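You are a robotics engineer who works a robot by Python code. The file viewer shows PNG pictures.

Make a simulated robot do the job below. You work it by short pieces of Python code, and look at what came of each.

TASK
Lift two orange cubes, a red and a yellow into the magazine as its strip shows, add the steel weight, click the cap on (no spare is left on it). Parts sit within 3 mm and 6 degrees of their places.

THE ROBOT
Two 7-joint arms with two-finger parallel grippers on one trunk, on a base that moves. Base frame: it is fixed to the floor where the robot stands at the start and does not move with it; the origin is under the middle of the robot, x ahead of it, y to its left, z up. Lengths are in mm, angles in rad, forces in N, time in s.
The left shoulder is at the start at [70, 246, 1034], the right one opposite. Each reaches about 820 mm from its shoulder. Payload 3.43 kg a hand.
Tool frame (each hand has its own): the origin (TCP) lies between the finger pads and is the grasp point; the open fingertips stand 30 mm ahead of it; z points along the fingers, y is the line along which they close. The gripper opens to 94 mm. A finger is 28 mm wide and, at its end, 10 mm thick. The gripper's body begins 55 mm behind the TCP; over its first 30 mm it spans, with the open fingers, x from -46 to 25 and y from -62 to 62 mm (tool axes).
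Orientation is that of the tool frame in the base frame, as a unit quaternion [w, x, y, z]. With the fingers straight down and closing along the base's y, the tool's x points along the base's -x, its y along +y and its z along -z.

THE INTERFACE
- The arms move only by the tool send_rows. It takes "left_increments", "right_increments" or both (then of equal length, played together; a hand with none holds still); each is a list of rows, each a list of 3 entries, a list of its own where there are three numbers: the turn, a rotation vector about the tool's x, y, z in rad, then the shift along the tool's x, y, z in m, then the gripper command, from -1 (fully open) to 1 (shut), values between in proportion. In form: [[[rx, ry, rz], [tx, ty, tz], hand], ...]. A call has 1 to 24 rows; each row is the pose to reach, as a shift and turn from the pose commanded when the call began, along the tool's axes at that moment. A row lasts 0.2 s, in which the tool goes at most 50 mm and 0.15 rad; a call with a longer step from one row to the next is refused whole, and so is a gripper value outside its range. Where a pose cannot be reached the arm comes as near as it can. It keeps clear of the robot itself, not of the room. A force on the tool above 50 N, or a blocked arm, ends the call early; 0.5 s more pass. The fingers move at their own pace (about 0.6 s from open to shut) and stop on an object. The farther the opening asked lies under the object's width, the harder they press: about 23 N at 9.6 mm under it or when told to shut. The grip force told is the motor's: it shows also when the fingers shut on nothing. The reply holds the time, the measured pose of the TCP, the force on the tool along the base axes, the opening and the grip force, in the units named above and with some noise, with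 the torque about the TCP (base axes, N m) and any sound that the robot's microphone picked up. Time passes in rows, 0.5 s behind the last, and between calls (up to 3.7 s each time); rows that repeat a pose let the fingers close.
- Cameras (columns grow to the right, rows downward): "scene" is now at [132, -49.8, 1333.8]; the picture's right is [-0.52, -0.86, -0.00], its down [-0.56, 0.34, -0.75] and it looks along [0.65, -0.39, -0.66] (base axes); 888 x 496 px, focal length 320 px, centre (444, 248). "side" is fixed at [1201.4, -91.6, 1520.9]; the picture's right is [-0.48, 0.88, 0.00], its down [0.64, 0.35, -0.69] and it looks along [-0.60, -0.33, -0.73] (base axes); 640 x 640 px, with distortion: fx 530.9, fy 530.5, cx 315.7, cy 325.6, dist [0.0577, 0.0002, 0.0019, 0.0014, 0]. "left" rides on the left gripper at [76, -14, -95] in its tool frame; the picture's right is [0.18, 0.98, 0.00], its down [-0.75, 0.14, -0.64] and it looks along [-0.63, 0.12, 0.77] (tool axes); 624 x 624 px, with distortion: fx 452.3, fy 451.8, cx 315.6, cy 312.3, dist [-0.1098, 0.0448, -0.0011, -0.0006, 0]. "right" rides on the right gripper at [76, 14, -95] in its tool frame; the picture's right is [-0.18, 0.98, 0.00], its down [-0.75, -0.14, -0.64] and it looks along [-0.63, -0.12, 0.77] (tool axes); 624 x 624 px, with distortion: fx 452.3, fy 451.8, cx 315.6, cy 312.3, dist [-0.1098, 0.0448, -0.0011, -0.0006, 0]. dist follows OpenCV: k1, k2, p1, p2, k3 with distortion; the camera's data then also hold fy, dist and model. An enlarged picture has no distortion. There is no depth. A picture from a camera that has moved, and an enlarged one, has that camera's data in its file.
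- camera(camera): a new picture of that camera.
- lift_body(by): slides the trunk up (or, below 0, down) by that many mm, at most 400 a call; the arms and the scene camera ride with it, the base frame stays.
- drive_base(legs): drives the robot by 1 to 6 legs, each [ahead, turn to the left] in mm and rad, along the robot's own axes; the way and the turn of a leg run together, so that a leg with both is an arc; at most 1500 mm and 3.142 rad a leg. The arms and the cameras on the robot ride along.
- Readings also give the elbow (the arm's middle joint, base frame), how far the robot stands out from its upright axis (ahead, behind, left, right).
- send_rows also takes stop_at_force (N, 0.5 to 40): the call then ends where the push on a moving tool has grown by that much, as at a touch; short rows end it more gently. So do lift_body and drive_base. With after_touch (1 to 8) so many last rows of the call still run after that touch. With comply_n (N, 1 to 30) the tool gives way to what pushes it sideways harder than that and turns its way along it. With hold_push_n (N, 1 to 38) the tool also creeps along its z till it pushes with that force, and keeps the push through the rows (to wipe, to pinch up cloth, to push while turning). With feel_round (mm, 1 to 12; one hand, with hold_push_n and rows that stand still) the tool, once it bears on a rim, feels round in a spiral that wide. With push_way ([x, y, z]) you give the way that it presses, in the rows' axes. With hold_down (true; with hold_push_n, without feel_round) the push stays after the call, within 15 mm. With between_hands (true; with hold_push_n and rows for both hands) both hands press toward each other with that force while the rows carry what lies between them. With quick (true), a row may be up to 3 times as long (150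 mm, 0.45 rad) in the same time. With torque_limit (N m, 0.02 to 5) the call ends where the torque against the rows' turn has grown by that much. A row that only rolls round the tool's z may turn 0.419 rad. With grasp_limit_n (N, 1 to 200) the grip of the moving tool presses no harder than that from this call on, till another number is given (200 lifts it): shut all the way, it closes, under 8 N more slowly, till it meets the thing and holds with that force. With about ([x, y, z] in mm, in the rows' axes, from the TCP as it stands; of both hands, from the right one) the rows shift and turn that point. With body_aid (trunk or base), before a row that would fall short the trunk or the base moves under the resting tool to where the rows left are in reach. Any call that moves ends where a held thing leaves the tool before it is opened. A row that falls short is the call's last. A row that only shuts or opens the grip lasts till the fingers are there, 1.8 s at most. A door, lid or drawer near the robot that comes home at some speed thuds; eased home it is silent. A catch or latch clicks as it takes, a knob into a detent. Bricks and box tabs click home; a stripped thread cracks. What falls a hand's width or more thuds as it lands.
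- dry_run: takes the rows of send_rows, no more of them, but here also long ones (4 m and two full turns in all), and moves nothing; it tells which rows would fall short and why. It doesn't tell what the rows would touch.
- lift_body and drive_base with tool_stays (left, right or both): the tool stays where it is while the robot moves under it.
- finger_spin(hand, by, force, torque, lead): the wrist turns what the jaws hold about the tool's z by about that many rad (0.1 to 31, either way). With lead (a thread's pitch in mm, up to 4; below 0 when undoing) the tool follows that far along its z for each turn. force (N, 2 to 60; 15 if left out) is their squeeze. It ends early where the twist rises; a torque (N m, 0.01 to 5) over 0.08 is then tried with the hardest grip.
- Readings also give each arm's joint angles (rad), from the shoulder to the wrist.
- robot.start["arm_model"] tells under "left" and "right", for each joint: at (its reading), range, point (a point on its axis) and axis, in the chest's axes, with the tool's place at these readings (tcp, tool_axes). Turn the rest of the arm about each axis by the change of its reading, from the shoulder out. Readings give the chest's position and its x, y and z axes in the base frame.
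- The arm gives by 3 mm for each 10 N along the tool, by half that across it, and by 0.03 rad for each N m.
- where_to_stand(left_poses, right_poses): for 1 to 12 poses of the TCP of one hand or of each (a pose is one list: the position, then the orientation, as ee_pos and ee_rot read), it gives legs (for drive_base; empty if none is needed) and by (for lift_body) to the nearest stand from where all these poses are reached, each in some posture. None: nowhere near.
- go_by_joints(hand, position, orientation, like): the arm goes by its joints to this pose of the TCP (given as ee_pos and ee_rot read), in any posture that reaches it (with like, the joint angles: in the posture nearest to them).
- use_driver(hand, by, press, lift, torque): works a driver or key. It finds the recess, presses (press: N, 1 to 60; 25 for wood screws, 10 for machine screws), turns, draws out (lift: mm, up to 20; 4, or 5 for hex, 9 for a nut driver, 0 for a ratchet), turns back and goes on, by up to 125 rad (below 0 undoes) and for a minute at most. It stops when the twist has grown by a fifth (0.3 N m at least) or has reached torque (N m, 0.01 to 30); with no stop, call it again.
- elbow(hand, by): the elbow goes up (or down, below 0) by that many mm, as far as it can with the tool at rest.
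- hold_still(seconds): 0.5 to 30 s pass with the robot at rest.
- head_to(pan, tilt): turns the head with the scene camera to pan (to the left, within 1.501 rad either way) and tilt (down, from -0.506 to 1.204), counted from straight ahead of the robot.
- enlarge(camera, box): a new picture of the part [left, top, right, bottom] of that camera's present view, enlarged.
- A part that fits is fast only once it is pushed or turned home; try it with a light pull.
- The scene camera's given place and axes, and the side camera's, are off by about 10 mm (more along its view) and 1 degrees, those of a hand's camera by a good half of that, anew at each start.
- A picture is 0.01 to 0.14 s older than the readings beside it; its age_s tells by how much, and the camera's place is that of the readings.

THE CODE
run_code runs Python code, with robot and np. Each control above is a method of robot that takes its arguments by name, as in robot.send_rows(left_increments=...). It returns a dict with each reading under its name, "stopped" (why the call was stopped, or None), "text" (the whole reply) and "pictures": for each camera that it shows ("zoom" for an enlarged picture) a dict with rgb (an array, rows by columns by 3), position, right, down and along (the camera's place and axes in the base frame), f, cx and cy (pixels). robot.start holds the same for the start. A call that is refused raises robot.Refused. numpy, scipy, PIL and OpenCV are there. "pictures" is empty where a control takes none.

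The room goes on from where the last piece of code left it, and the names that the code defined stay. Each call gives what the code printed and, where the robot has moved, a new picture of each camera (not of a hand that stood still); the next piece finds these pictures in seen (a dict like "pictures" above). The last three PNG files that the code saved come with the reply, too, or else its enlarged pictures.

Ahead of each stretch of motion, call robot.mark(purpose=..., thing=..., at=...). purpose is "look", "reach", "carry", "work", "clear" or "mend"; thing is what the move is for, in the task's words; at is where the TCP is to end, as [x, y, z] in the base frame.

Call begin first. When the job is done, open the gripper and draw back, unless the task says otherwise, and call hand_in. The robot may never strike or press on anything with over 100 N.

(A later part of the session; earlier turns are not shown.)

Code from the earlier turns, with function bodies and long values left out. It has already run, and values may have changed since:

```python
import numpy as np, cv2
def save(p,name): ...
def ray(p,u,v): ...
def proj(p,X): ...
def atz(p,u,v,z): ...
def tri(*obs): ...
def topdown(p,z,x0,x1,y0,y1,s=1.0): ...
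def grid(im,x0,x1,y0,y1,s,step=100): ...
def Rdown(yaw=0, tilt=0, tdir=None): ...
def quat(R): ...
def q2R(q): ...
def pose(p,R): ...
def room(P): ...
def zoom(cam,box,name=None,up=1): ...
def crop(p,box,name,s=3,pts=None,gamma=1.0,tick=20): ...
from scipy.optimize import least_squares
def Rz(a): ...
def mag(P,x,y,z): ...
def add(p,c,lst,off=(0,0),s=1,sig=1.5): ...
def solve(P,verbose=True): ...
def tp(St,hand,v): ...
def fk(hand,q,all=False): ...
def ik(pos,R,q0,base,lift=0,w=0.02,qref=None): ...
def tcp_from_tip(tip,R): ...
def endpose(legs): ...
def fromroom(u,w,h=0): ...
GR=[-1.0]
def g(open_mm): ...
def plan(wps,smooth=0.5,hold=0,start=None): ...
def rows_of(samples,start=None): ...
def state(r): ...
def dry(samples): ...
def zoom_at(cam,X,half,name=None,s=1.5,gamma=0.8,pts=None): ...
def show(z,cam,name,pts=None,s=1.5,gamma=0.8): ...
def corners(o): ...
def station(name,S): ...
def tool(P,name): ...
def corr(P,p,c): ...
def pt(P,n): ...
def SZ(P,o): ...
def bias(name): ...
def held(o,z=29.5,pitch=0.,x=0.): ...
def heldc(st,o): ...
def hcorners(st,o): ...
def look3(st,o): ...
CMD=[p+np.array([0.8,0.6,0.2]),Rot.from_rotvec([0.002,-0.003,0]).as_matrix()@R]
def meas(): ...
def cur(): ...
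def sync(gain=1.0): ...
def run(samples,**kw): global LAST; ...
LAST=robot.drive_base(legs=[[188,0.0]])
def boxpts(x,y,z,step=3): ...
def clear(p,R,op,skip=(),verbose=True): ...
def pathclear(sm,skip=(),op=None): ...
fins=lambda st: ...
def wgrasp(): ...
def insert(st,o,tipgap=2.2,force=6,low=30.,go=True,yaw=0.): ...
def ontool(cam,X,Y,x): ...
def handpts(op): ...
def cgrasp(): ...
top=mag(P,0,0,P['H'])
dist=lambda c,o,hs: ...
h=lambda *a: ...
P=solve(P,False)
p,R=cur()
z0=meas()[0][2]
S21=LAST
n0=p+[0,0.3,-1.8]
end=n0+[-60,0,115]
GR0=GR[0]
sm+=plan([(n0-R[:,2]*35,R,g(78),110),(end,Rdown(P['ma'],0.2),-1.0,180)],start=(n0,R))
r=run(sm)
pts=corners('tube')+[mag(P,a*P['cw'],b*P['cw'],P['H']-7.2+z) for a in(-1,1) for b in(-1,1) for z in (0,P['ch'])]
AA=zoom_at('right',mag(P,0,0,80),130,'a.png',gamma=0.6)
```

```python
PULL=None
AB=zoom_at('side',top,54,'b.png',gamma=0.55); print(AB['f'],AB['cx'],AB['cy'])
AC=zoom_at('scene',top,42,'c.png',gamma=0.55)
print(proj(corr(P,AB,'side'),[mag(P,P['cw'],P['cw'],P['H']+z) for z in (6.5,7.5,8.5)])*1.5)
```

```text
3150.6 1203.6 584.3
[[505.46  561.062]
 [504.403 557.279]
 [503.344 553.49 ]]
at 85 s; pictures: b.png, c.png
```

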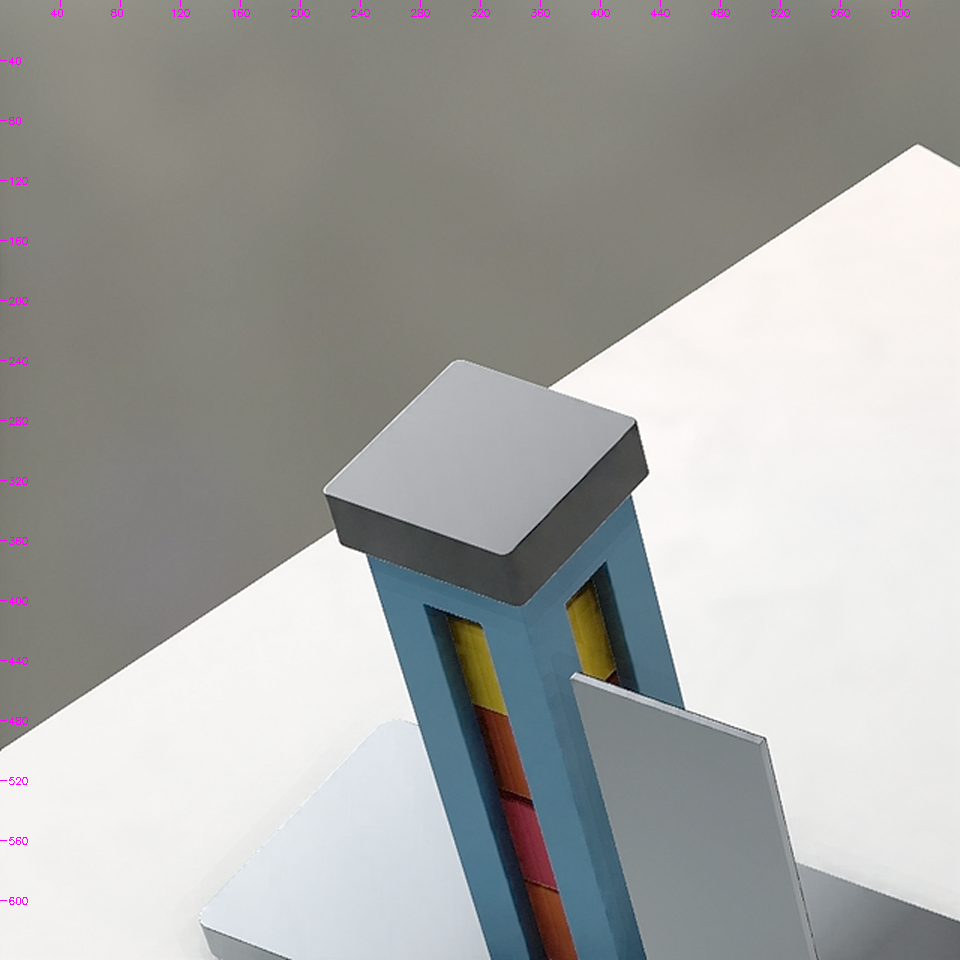

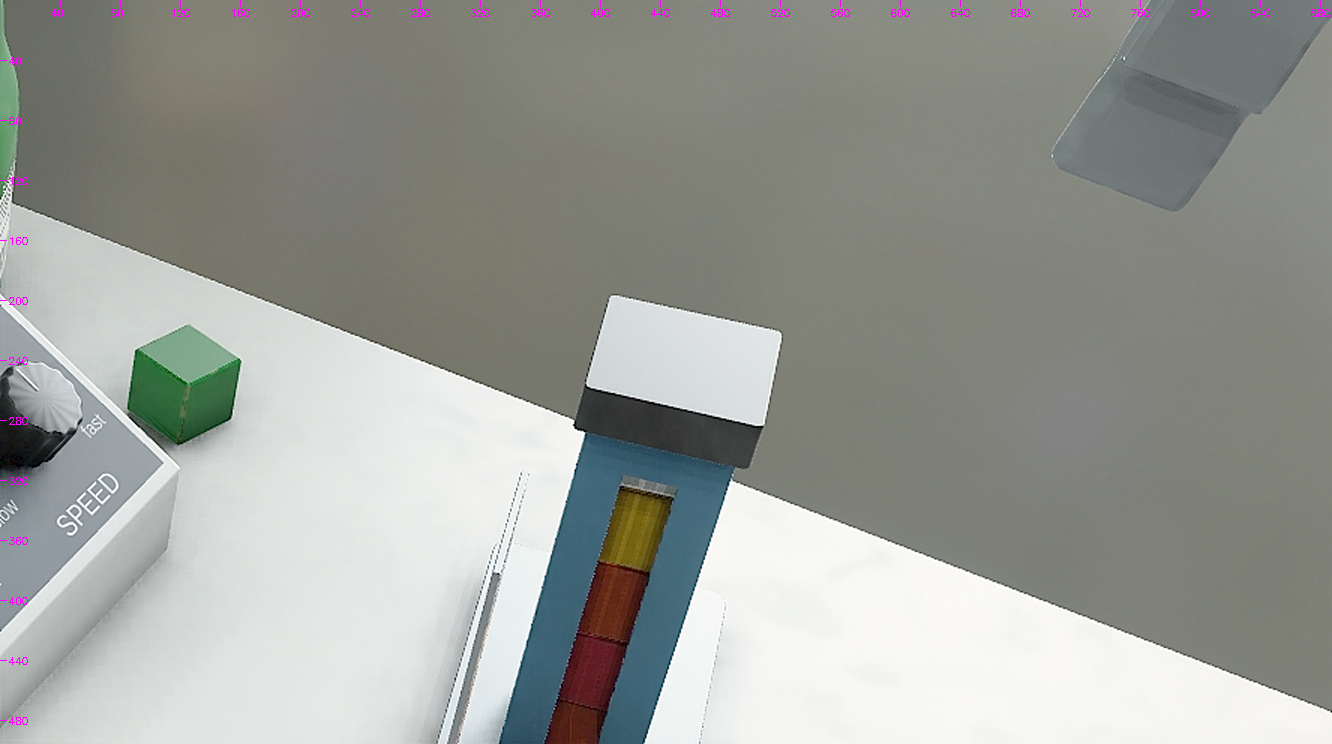

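```python
ab=corr(P,AB,'side'); ac=corr(P,AC,'scene')
def capfit(ab,ac,sobs,cobs):
    def res(v):
        o=[]
        for cam,obs in ((ab,sobs),(ac,cobs)):
            for (a,b,t),uv in obs:
                X=v[:3]+Rz(v[3])@np.array([a*P['cw'],b*P['cw'],(t-1)*P['ch']]); o.append((proj(cam,X)[0]+.5)*1.5-.5-uv)
        return np.concatenate(o)
    s=least_squares(res,np.r_[mag(P,0,0,P['H']+7),P['ma']]); return s.x,np.abs(s.fun).max()
v,e=capfit(ab,ac,[((1,-1,1),(322,491)),((1,1,1),(507,557)),((-1,1,1),(640,419)),((-1,-1,1),(458,358)),((1,1,0),(522,609))],[((1,-1,1),(611,294)),((-1,-1,1),(783,331)),((-1,1,1),(763,428)),((1,1,1),(585,386))])
print(v,e,v[:3]-mag(P,0,0,P['H']))
ct=v[:3].copy(); Rv=Rdown(v[3]); sync()
pgc=ct+[0,0,30-10.5]
robot.mark(purpose='mend',thing='cap',at=pgc.round().tolist())
sm=plan([(pgc+[-4,0,45],Rv,g(64),170),(pgc+[0,0,18],Rv,g(60),110),(pgc,Rv,g(58),60)],smooth=0.4)
dry(sm); r=run(sm); S22=LAST; station('s22',S22)
pts=[ct+Rz(v[3])@np.array([a*P['cw'],b*P['cw'],0]) for a in(-1,1) for b in(-1,1)]+fins('s22')
AA=zoom_at('right',ct,120); show(AA,'s22','a.png',pts,gamma=0.55)
AB2=zoom_at('side',top,54,'b.png',pts=pts,gamma=0.55); AC2=zoom_at('scene',top,42,'c.png',pts=pts,gamma=0.55)
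```

```text
[ 704.335 -663.301  892.523    0.058] 0.8863698038866801 [-0.767 -0.     7.096]
8 every row is in reach
t 87.3 stop None pos [703.1, -662.9, 911.0] z [-0.004  0.002 -1.   ] yaw 0.06 F [-0.1, 0.4, 0.8] T [-0.02, -0.01, -0.01] open 58.4 gf 0.2
  q [1.026, 2.131, 1.974, 1.517, -0.705, -1.843, -0.232] elbow [478.7, -416.1, 1110.7] chest [610.6, 76.1, 1032.5]
   ["right joints allow a turn about the tool's z of: [4.014, -3.316]"]
  err [-1.2  0.4 -1. ] [0.002 0.004 0.002]
at 87 s; pictures: scene, right, side, a.png, b.png, c.png
```

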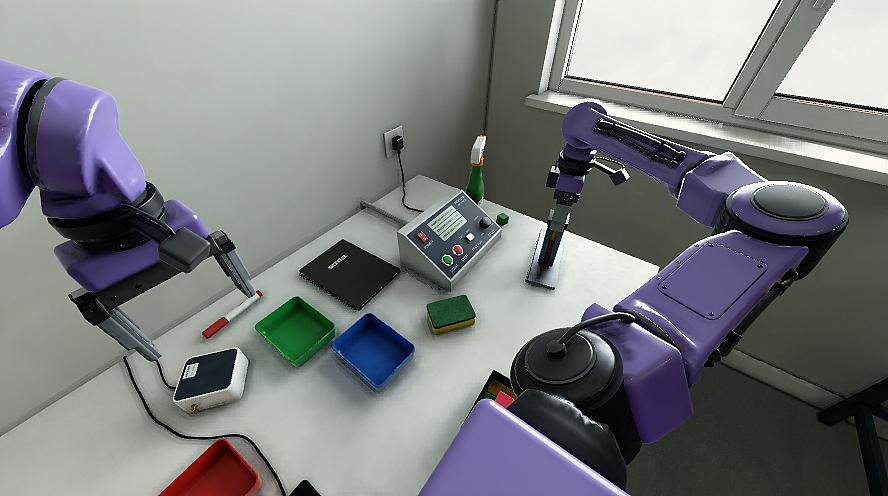

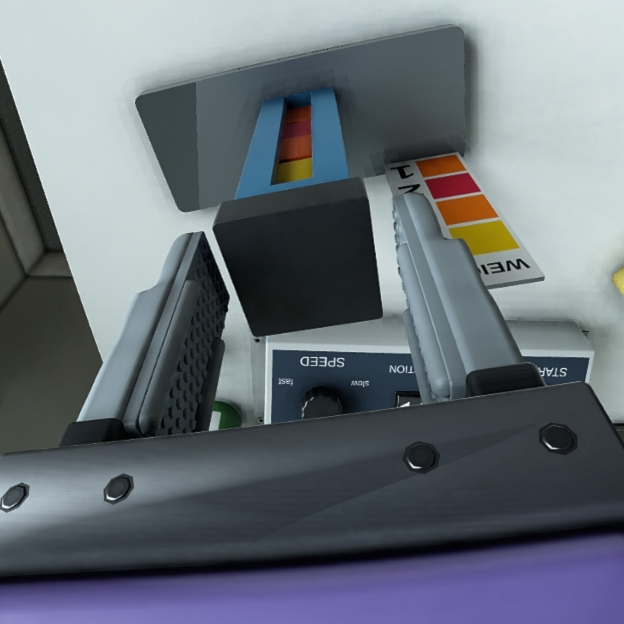

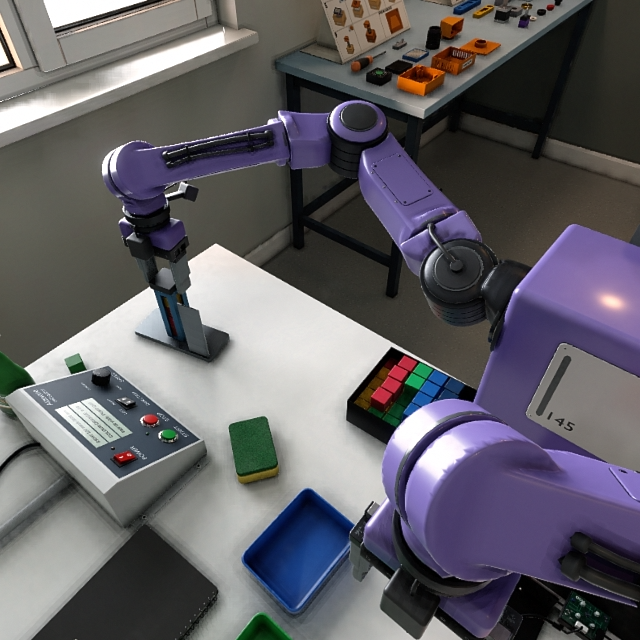

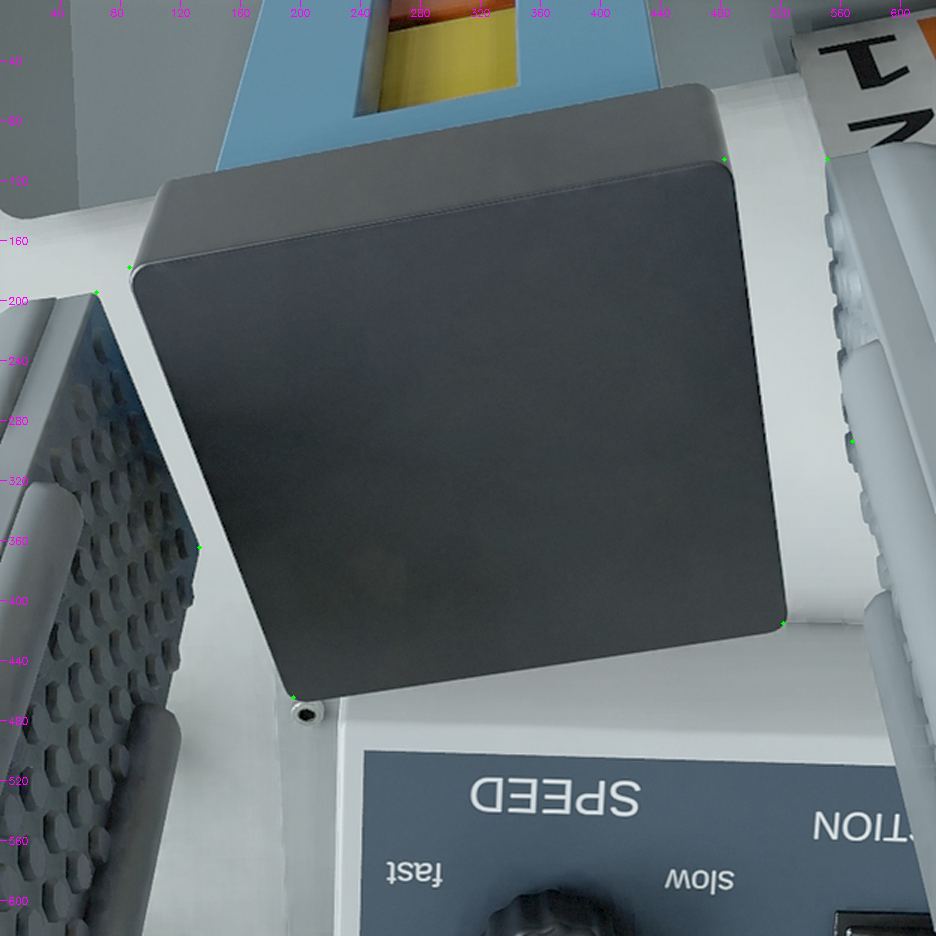

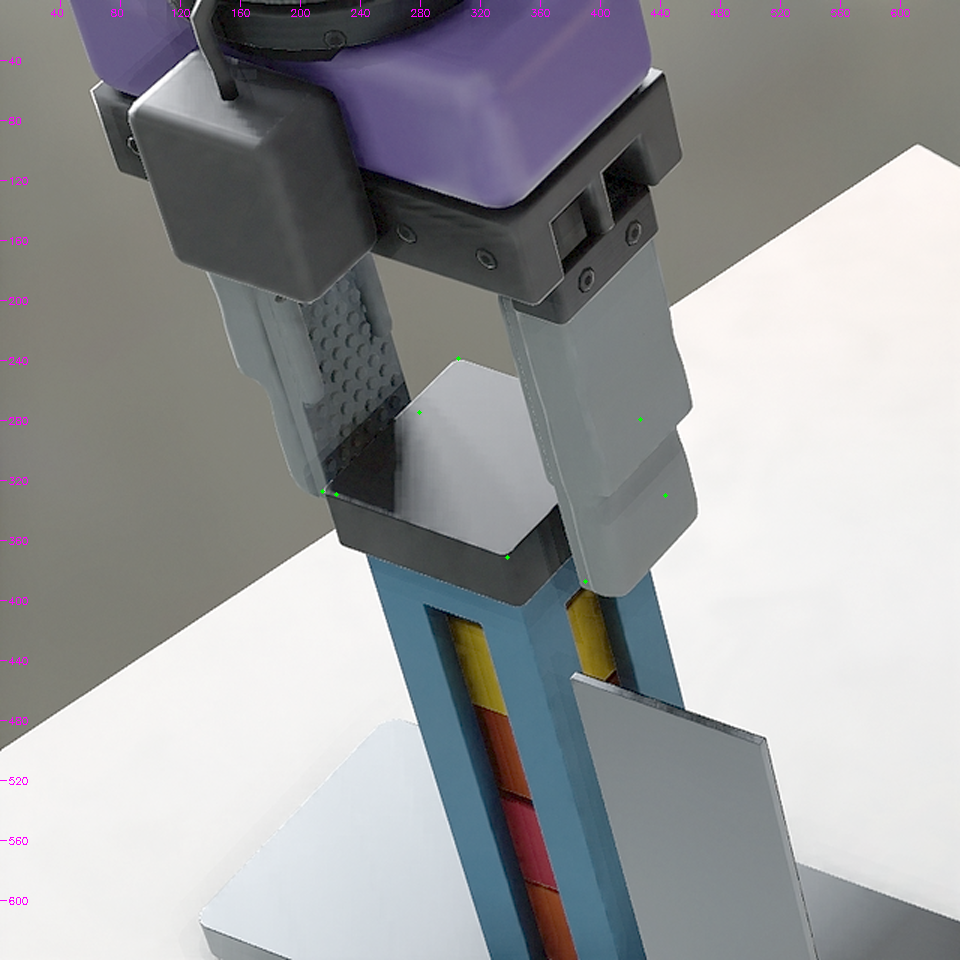

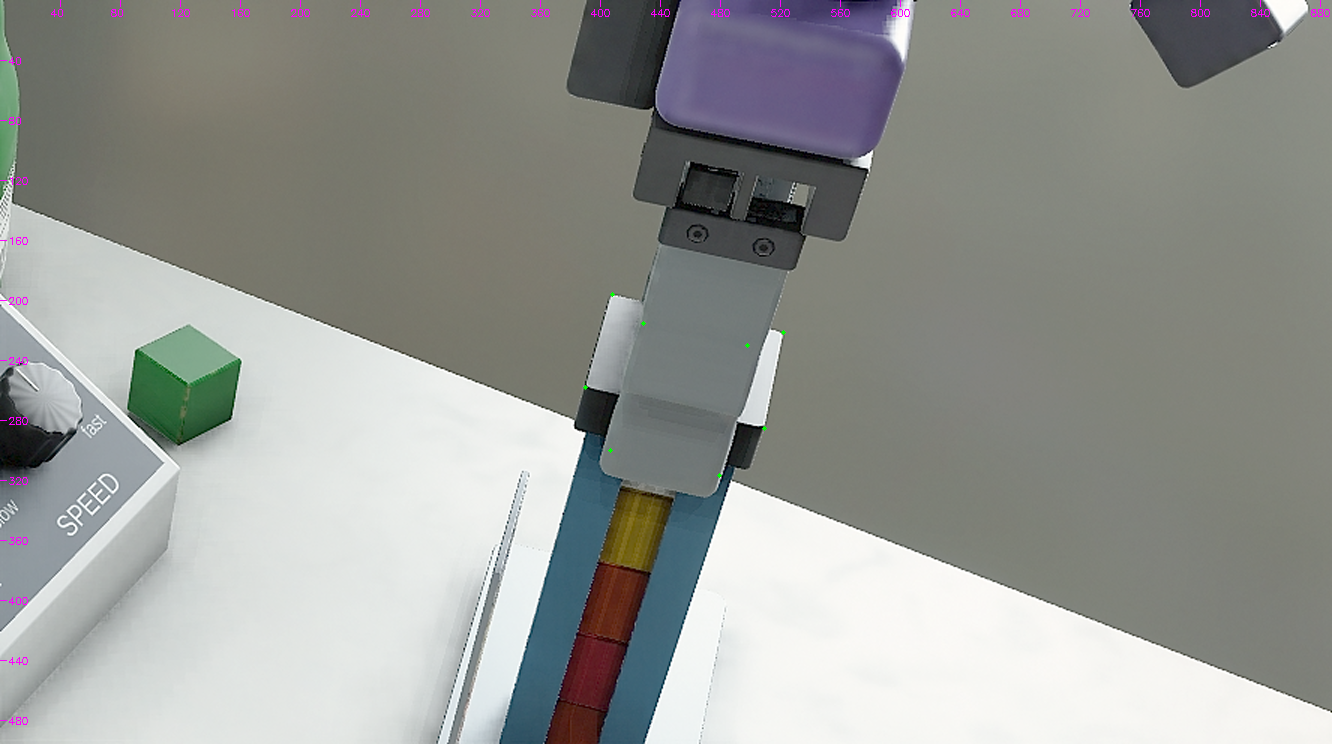

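```python
p,R=cur(); pc0=p.copy()
r=run([(p,R,g(48)),(p,R,1.0),(p,R,1.0)]); CMD[0],CMD[1]=p.copy(),R
assert 40<r['right_opening']<47
r=run(plan([(p+[0,0,20],R,1,25)],smooth=0.2),stop_at_force=3)
AB2=zoom_at('side',top,54,'b.png',gamma=0.55); AC2=zoom_at('scene',top,42,'c.png',gamma=0.55)
if r['stopped'] is None:
    CMD[0],CMD[1]=p+[0,0,20],R
    r=run(plan([(p+[0,0,6],R,1,25),(p+[0,0,-3],R,1,12)],smooth=0.2),stop_at_force=4)
    AB3=zoom_at('side',top,54,'a.png',gamma=0.55)
```

```text
t 88.4 stop None pos [702.7, -663.0, 910.9] z [-0.     0.004 -1.   ] yaw 0.058 F [0.7, -2.7, 0.4] T [-0.09, -0.01, -0.01] open 44.2 gf 23.1
  q [1.028, 2.133, 1.972, 1.518, -0.707, -1.841, -0.232] elbow [479.3, -412.8, 1108.7] chest [610.6, 76.1, 1032.5]
   ["right joints allow a turn about the tool's z of: [4.014, -3.316]"]
  err [-1.3  0.2 -0.9] [ 0.004 -0.001 -0.   ]
t 89.9 stop None pos [702.2, -663.9, 931.4] z [-0.002  0.004 -1.   ] yaw 0.058 F [0.4, -0.3, -0.7] T [-0.02, -0.02, -0.03] open 44.2 gf 22.8
  q [1.004, 2.14, 2.033, 1.501, -0.663, -1.904, -0.208] elbow [480.0, -409.7, 1110.2] chest [610.4, 76.2, 1032.5]
   ["right joints allow a turn about the tool's z of: [4.014, -3.316]"]
  err [-1.8 -0.7 -0.4] [ 0.003  0.001 -0.   ]
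t 92.0 stop stopped in row 8 (right hand): the force on the tool changed by as much as was asked; the commanded pose now lies on the row's line, as far along as the tool got pos [702.4, -662.6, 911.8] z [-0.002 -0.002 -1.   ] yaw 0.062 F [0.5, -1.0, 1.1] T [-0.04, 0.04, 0.04] open 44.2 gf 22.9
  q [1.026, 2.136, 1.979, 1.52, -0.705, -1.845, -0.23] elbow [479.4, -410.8, 1111.2] chest [610.5, 76.2, 1032.5]
   ["right joints allow a turn about the tool's z of: [4.014, -3.316]", "stopped in row 8 (right hand): the force on the tool changed by as much as was asked; the commanded pose now lies on the row's line, as far along as the tool got"]
  err [-1.6  0.6  3. ] [-0.003  0.001  0.004]
at 92 s; pictures: scene, right, side, b.png, c.png, a.png
```

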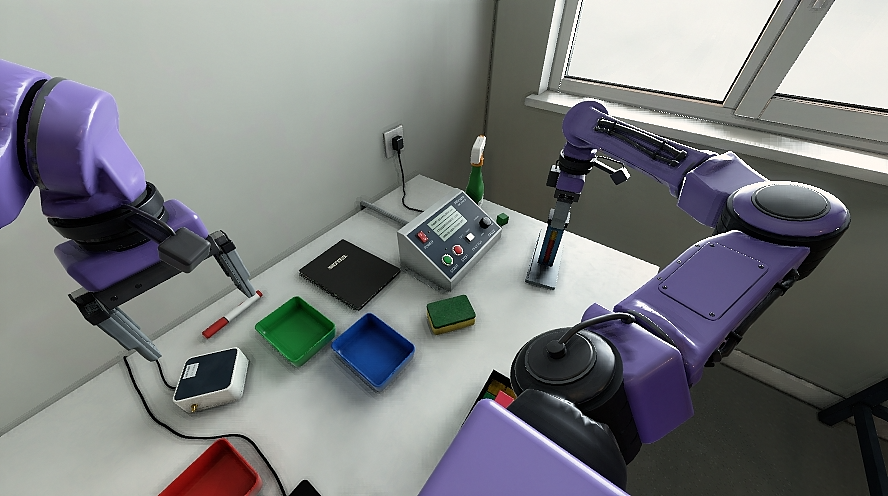

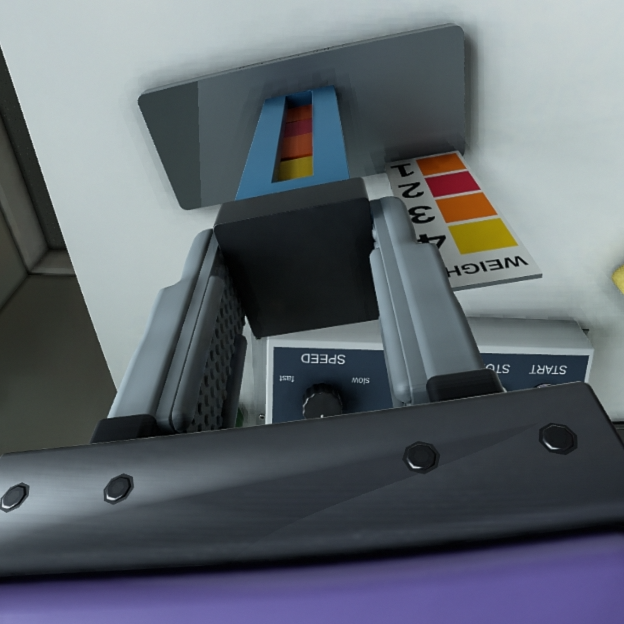

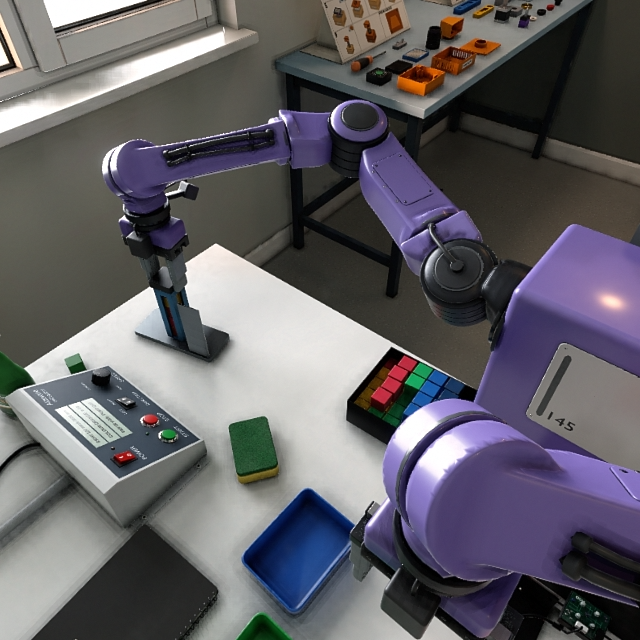

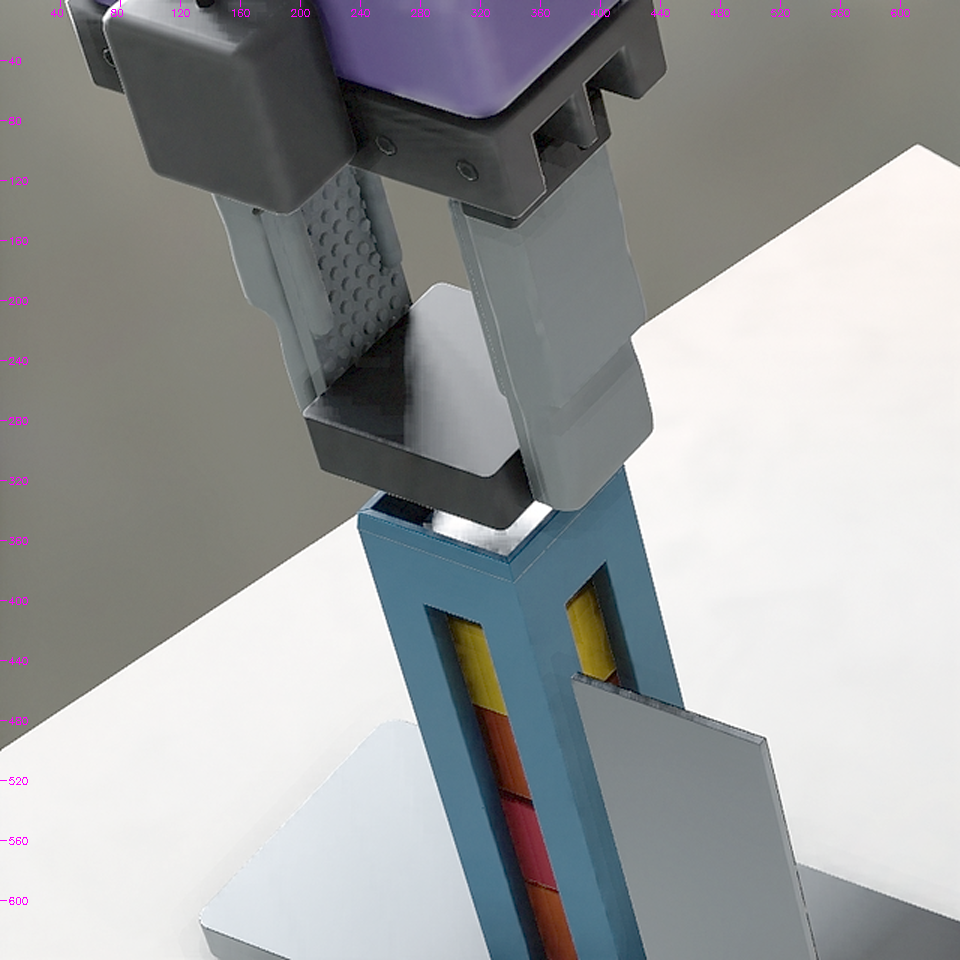

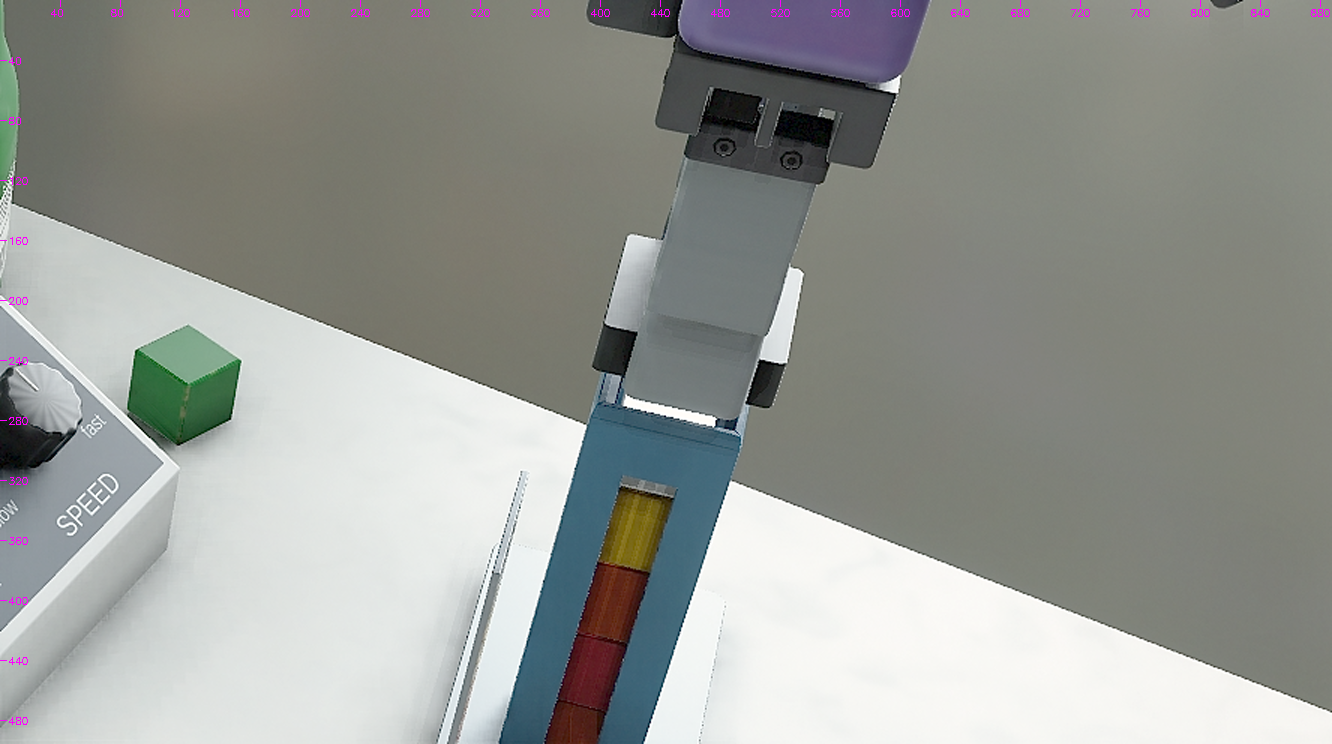

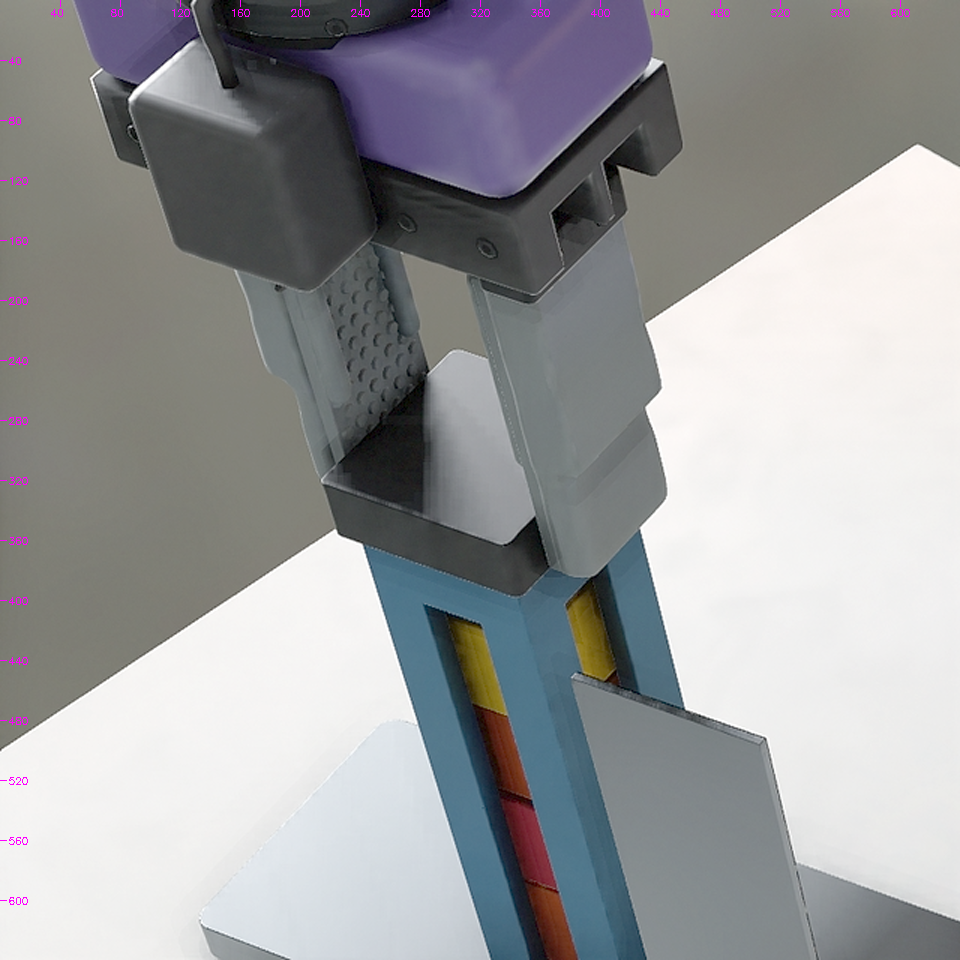

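```python
p,R=cur(); up=np.array([ct[0]-0.8,ct[1]+0.2,931.])
robot.mark(purpose='mend',thing='cap',at=[round(ct[0]),round(ct[1]),921])
sm=[(p,R,g(54)),(p,R,g(54)),(p+(up-p)*0.3,R,g(54)),(p+(up-p)*0.8,R,g(54)),(up,R,g(54)),(up,R,g(45)),(up,R,g(4)),(up,R,g(4))]
r=run(sm); S23=LAST; station('s23',S23)
pts=[ct+Rz(v[3])@np.array([a*P['cw'],b*P['cw'],0]) for a in(-1,1) for b in(-1,1)]+fins('s23')
AB2=zoom_at('side',top,54,'b.png',pts=pts,gamma=0.55); AC2=zoom_at('scene',top,42,'c.png',pts=pts,gamma=0.55)
AA=zoom_at('right',ct,120); show(AA,'s23','a.png',pts,gamma=0.55)
```

```text
t 94.8 stop None pos [703.9, -662.5, 931.3] z [-0.002 -0.002 -1.   ] yaw 0.062 F [-0.5, -0.2, -0.5] T [0.0, -0.01, -0.01] open 4.8 gf 0.1
  q [1.004, 2.142, 2.037, 1.504, -0.665, -1.902, -0.204] elbow [480.3, -411.5, 1116.3] chest [610.5, 76.3, 1032.5]
   ["right joints allow a turn about the tool's z of: [4.014, -3.316]"]
  err [0.4 0.6 0.3] [-0.  0.  0.]
at 95 s; pictures: scene, right, side, b.png, c.png, a.png
```

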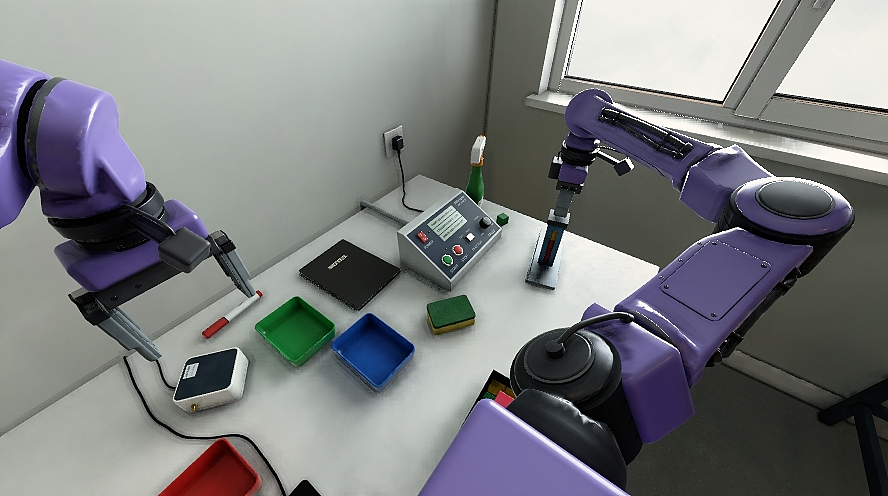

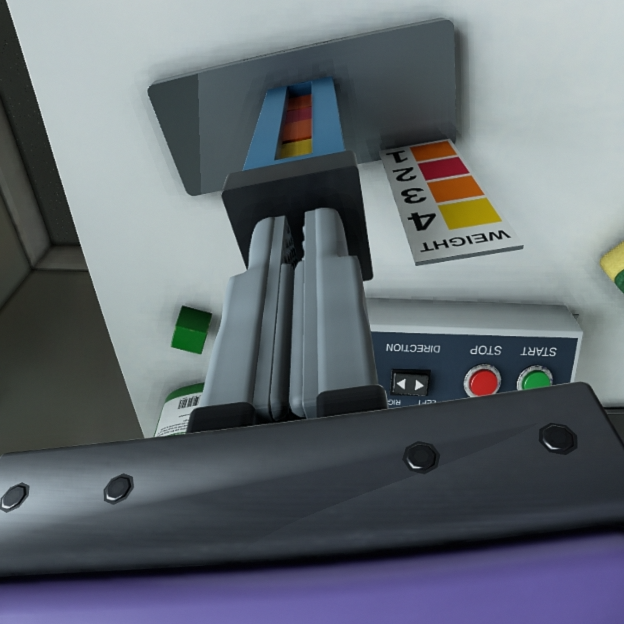

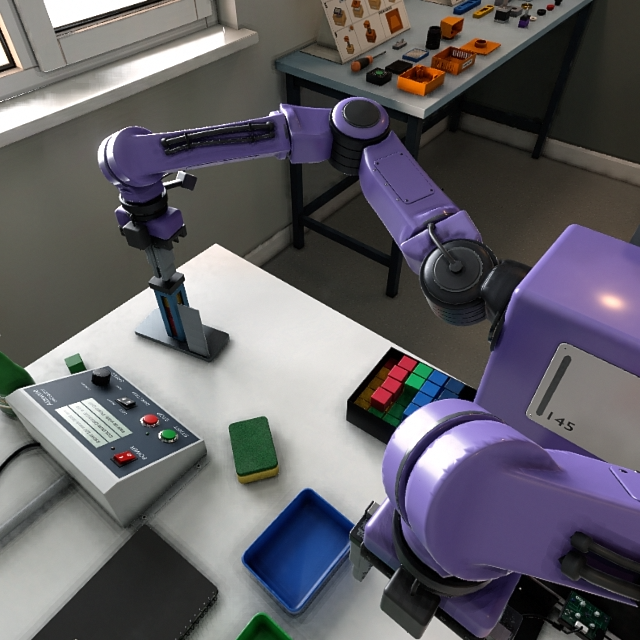

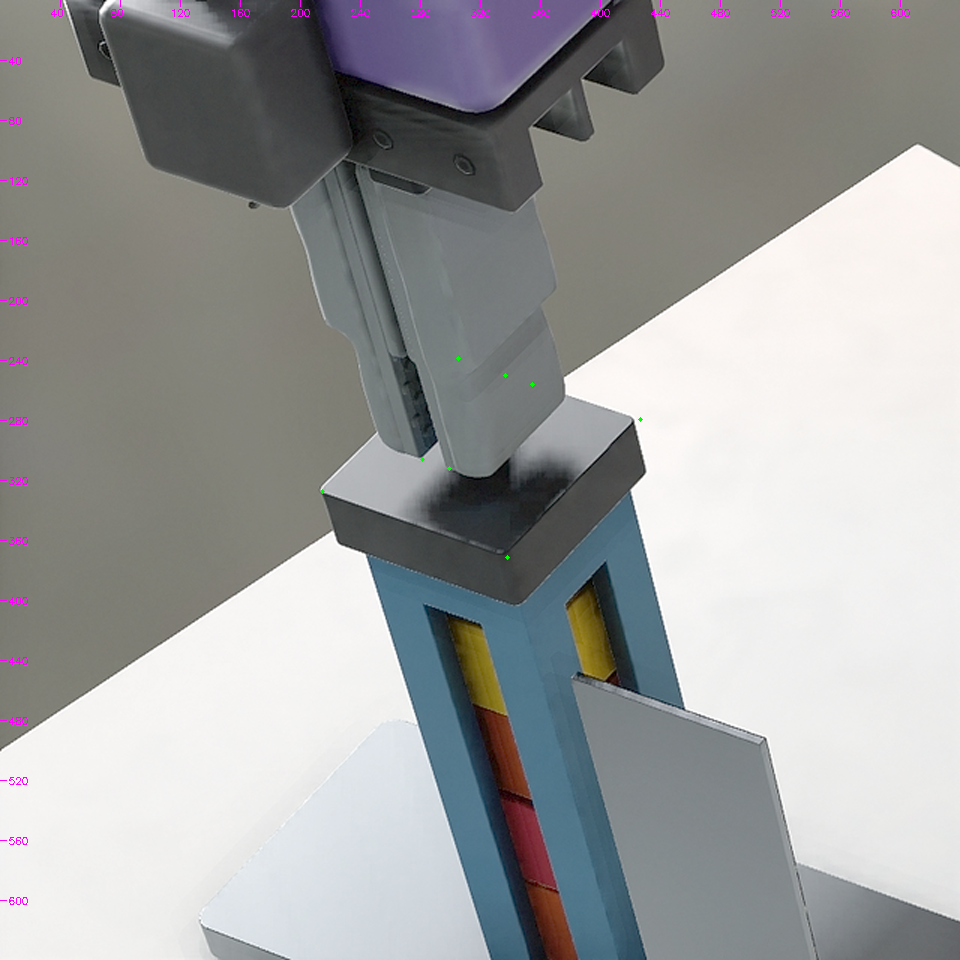

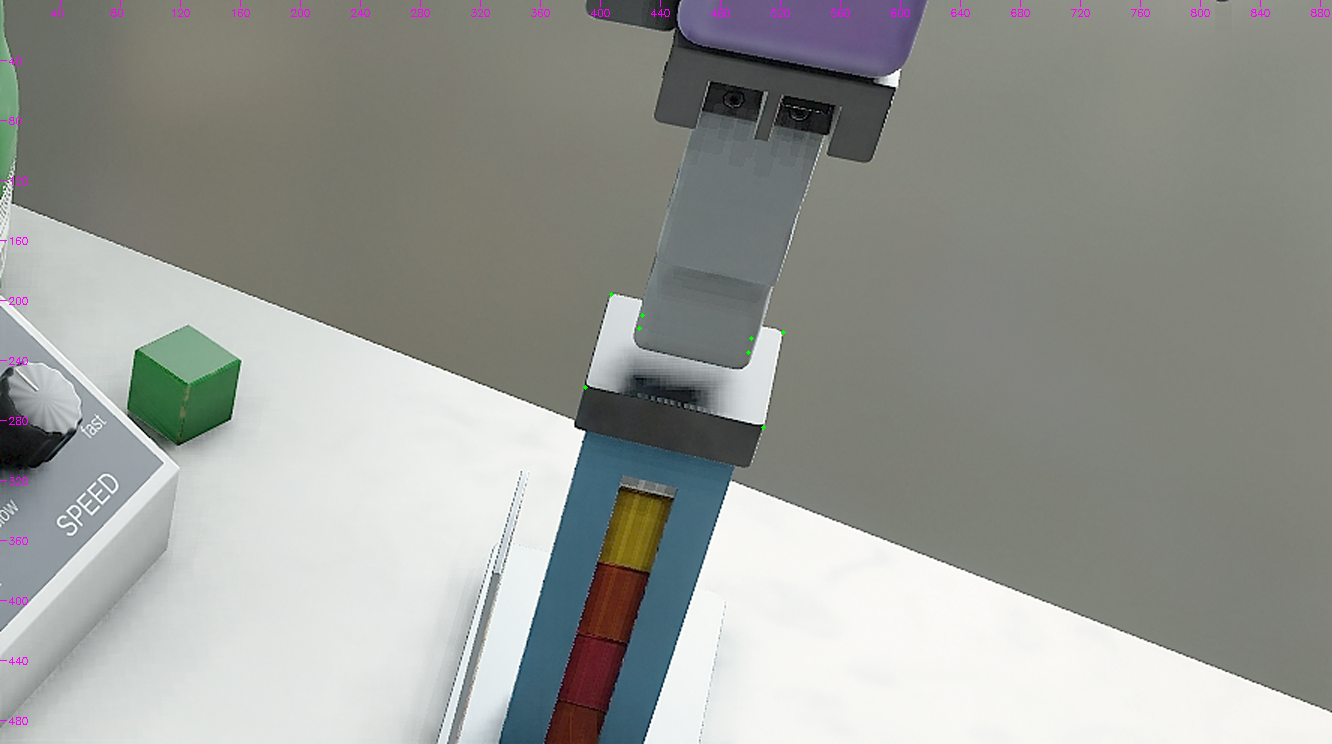

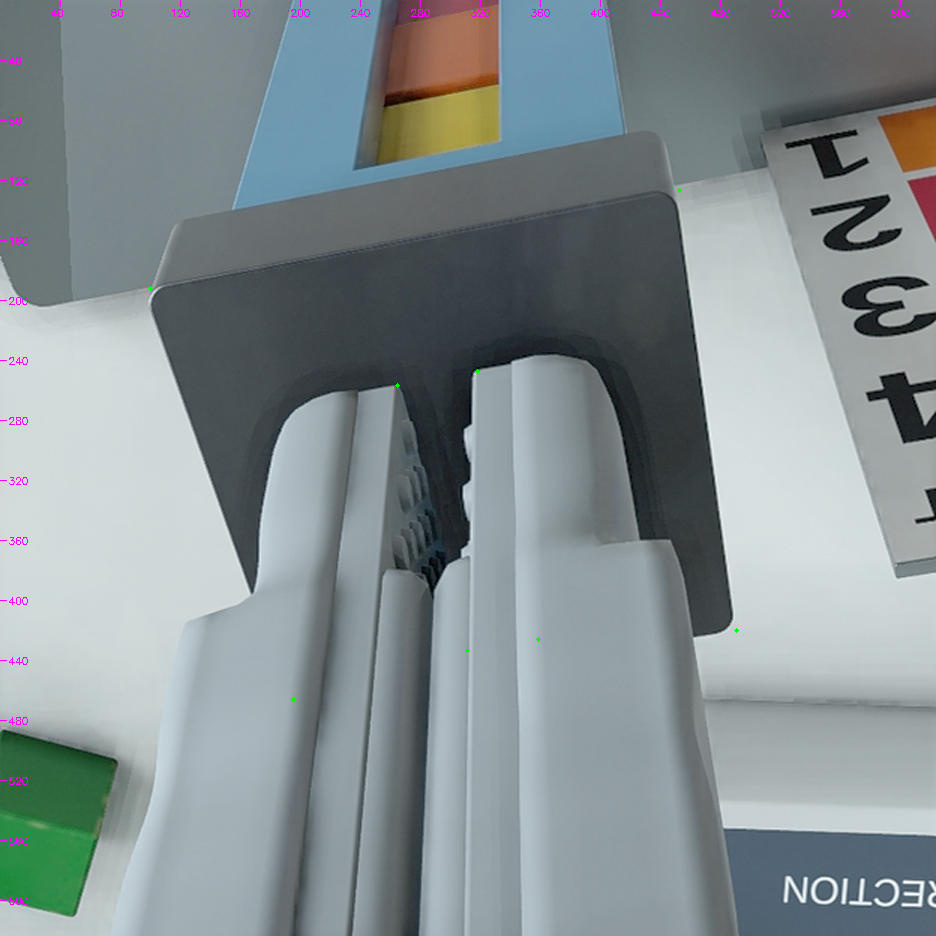

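```python
p,R=cur(); z0=meas()[0][2]; gg=g(4)
REST=AB2
robot.mark(purpose='mend',thing='cap',at=[round(ct[0]),round(ct[1]),921])
sm=plan([(p+[0,-0.5,-8.5],R,gg,20),(p+[0,-2.0,-23],R,gg,9)],smooth=0.2)
r=run(sm,stop_at_force=24); pressed=sm[-1][0] if r['stopped'] is None else None
print('went down',z0-meas()[0][2])
AB2=zoom_at('side',top,54,'b.png',pts=pts,gamma=0.55); AC2=zoom_at('scene',top,42,'c.png',pts=pts,gamma=0.55); SNAP=AB2
```

```text
t 97.7 stop stopped in row 12 (right hand): the force on the tool changed by as much as was asked; the commanded pose now lies on the row's line, as far along as the tool got pos [703.0, -663.4, 921.9] z [-0.002 -0.    -1.   ] yaw 0.062 F [-1.8, 3.3, 5.0] T [0.14, 0.01, 0.02] open 4.7 gf 0.4
  q [1.012, 2.131, 2.011, 1.501, -0.684, -1.876, -0.22] elbow [481.6, -412.6, 1108.4] chest [609.9, 77.9, 1031.6]
   ["right joints allow a turn about the tool's z of: [4.014, -3.316]", 'heard: snap', "stopped in row 12 (right hand): the force on the tool changed by as much as was asked; the commanded pose now lies on the row's line, as far along as the tool got"]
  err [-0.6  1.6 13.8] [ 0.002  0.    -0.   ]
went down 9.399999999999977
at 98 s; pictures: scene, right, side, b.png, c.png
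```

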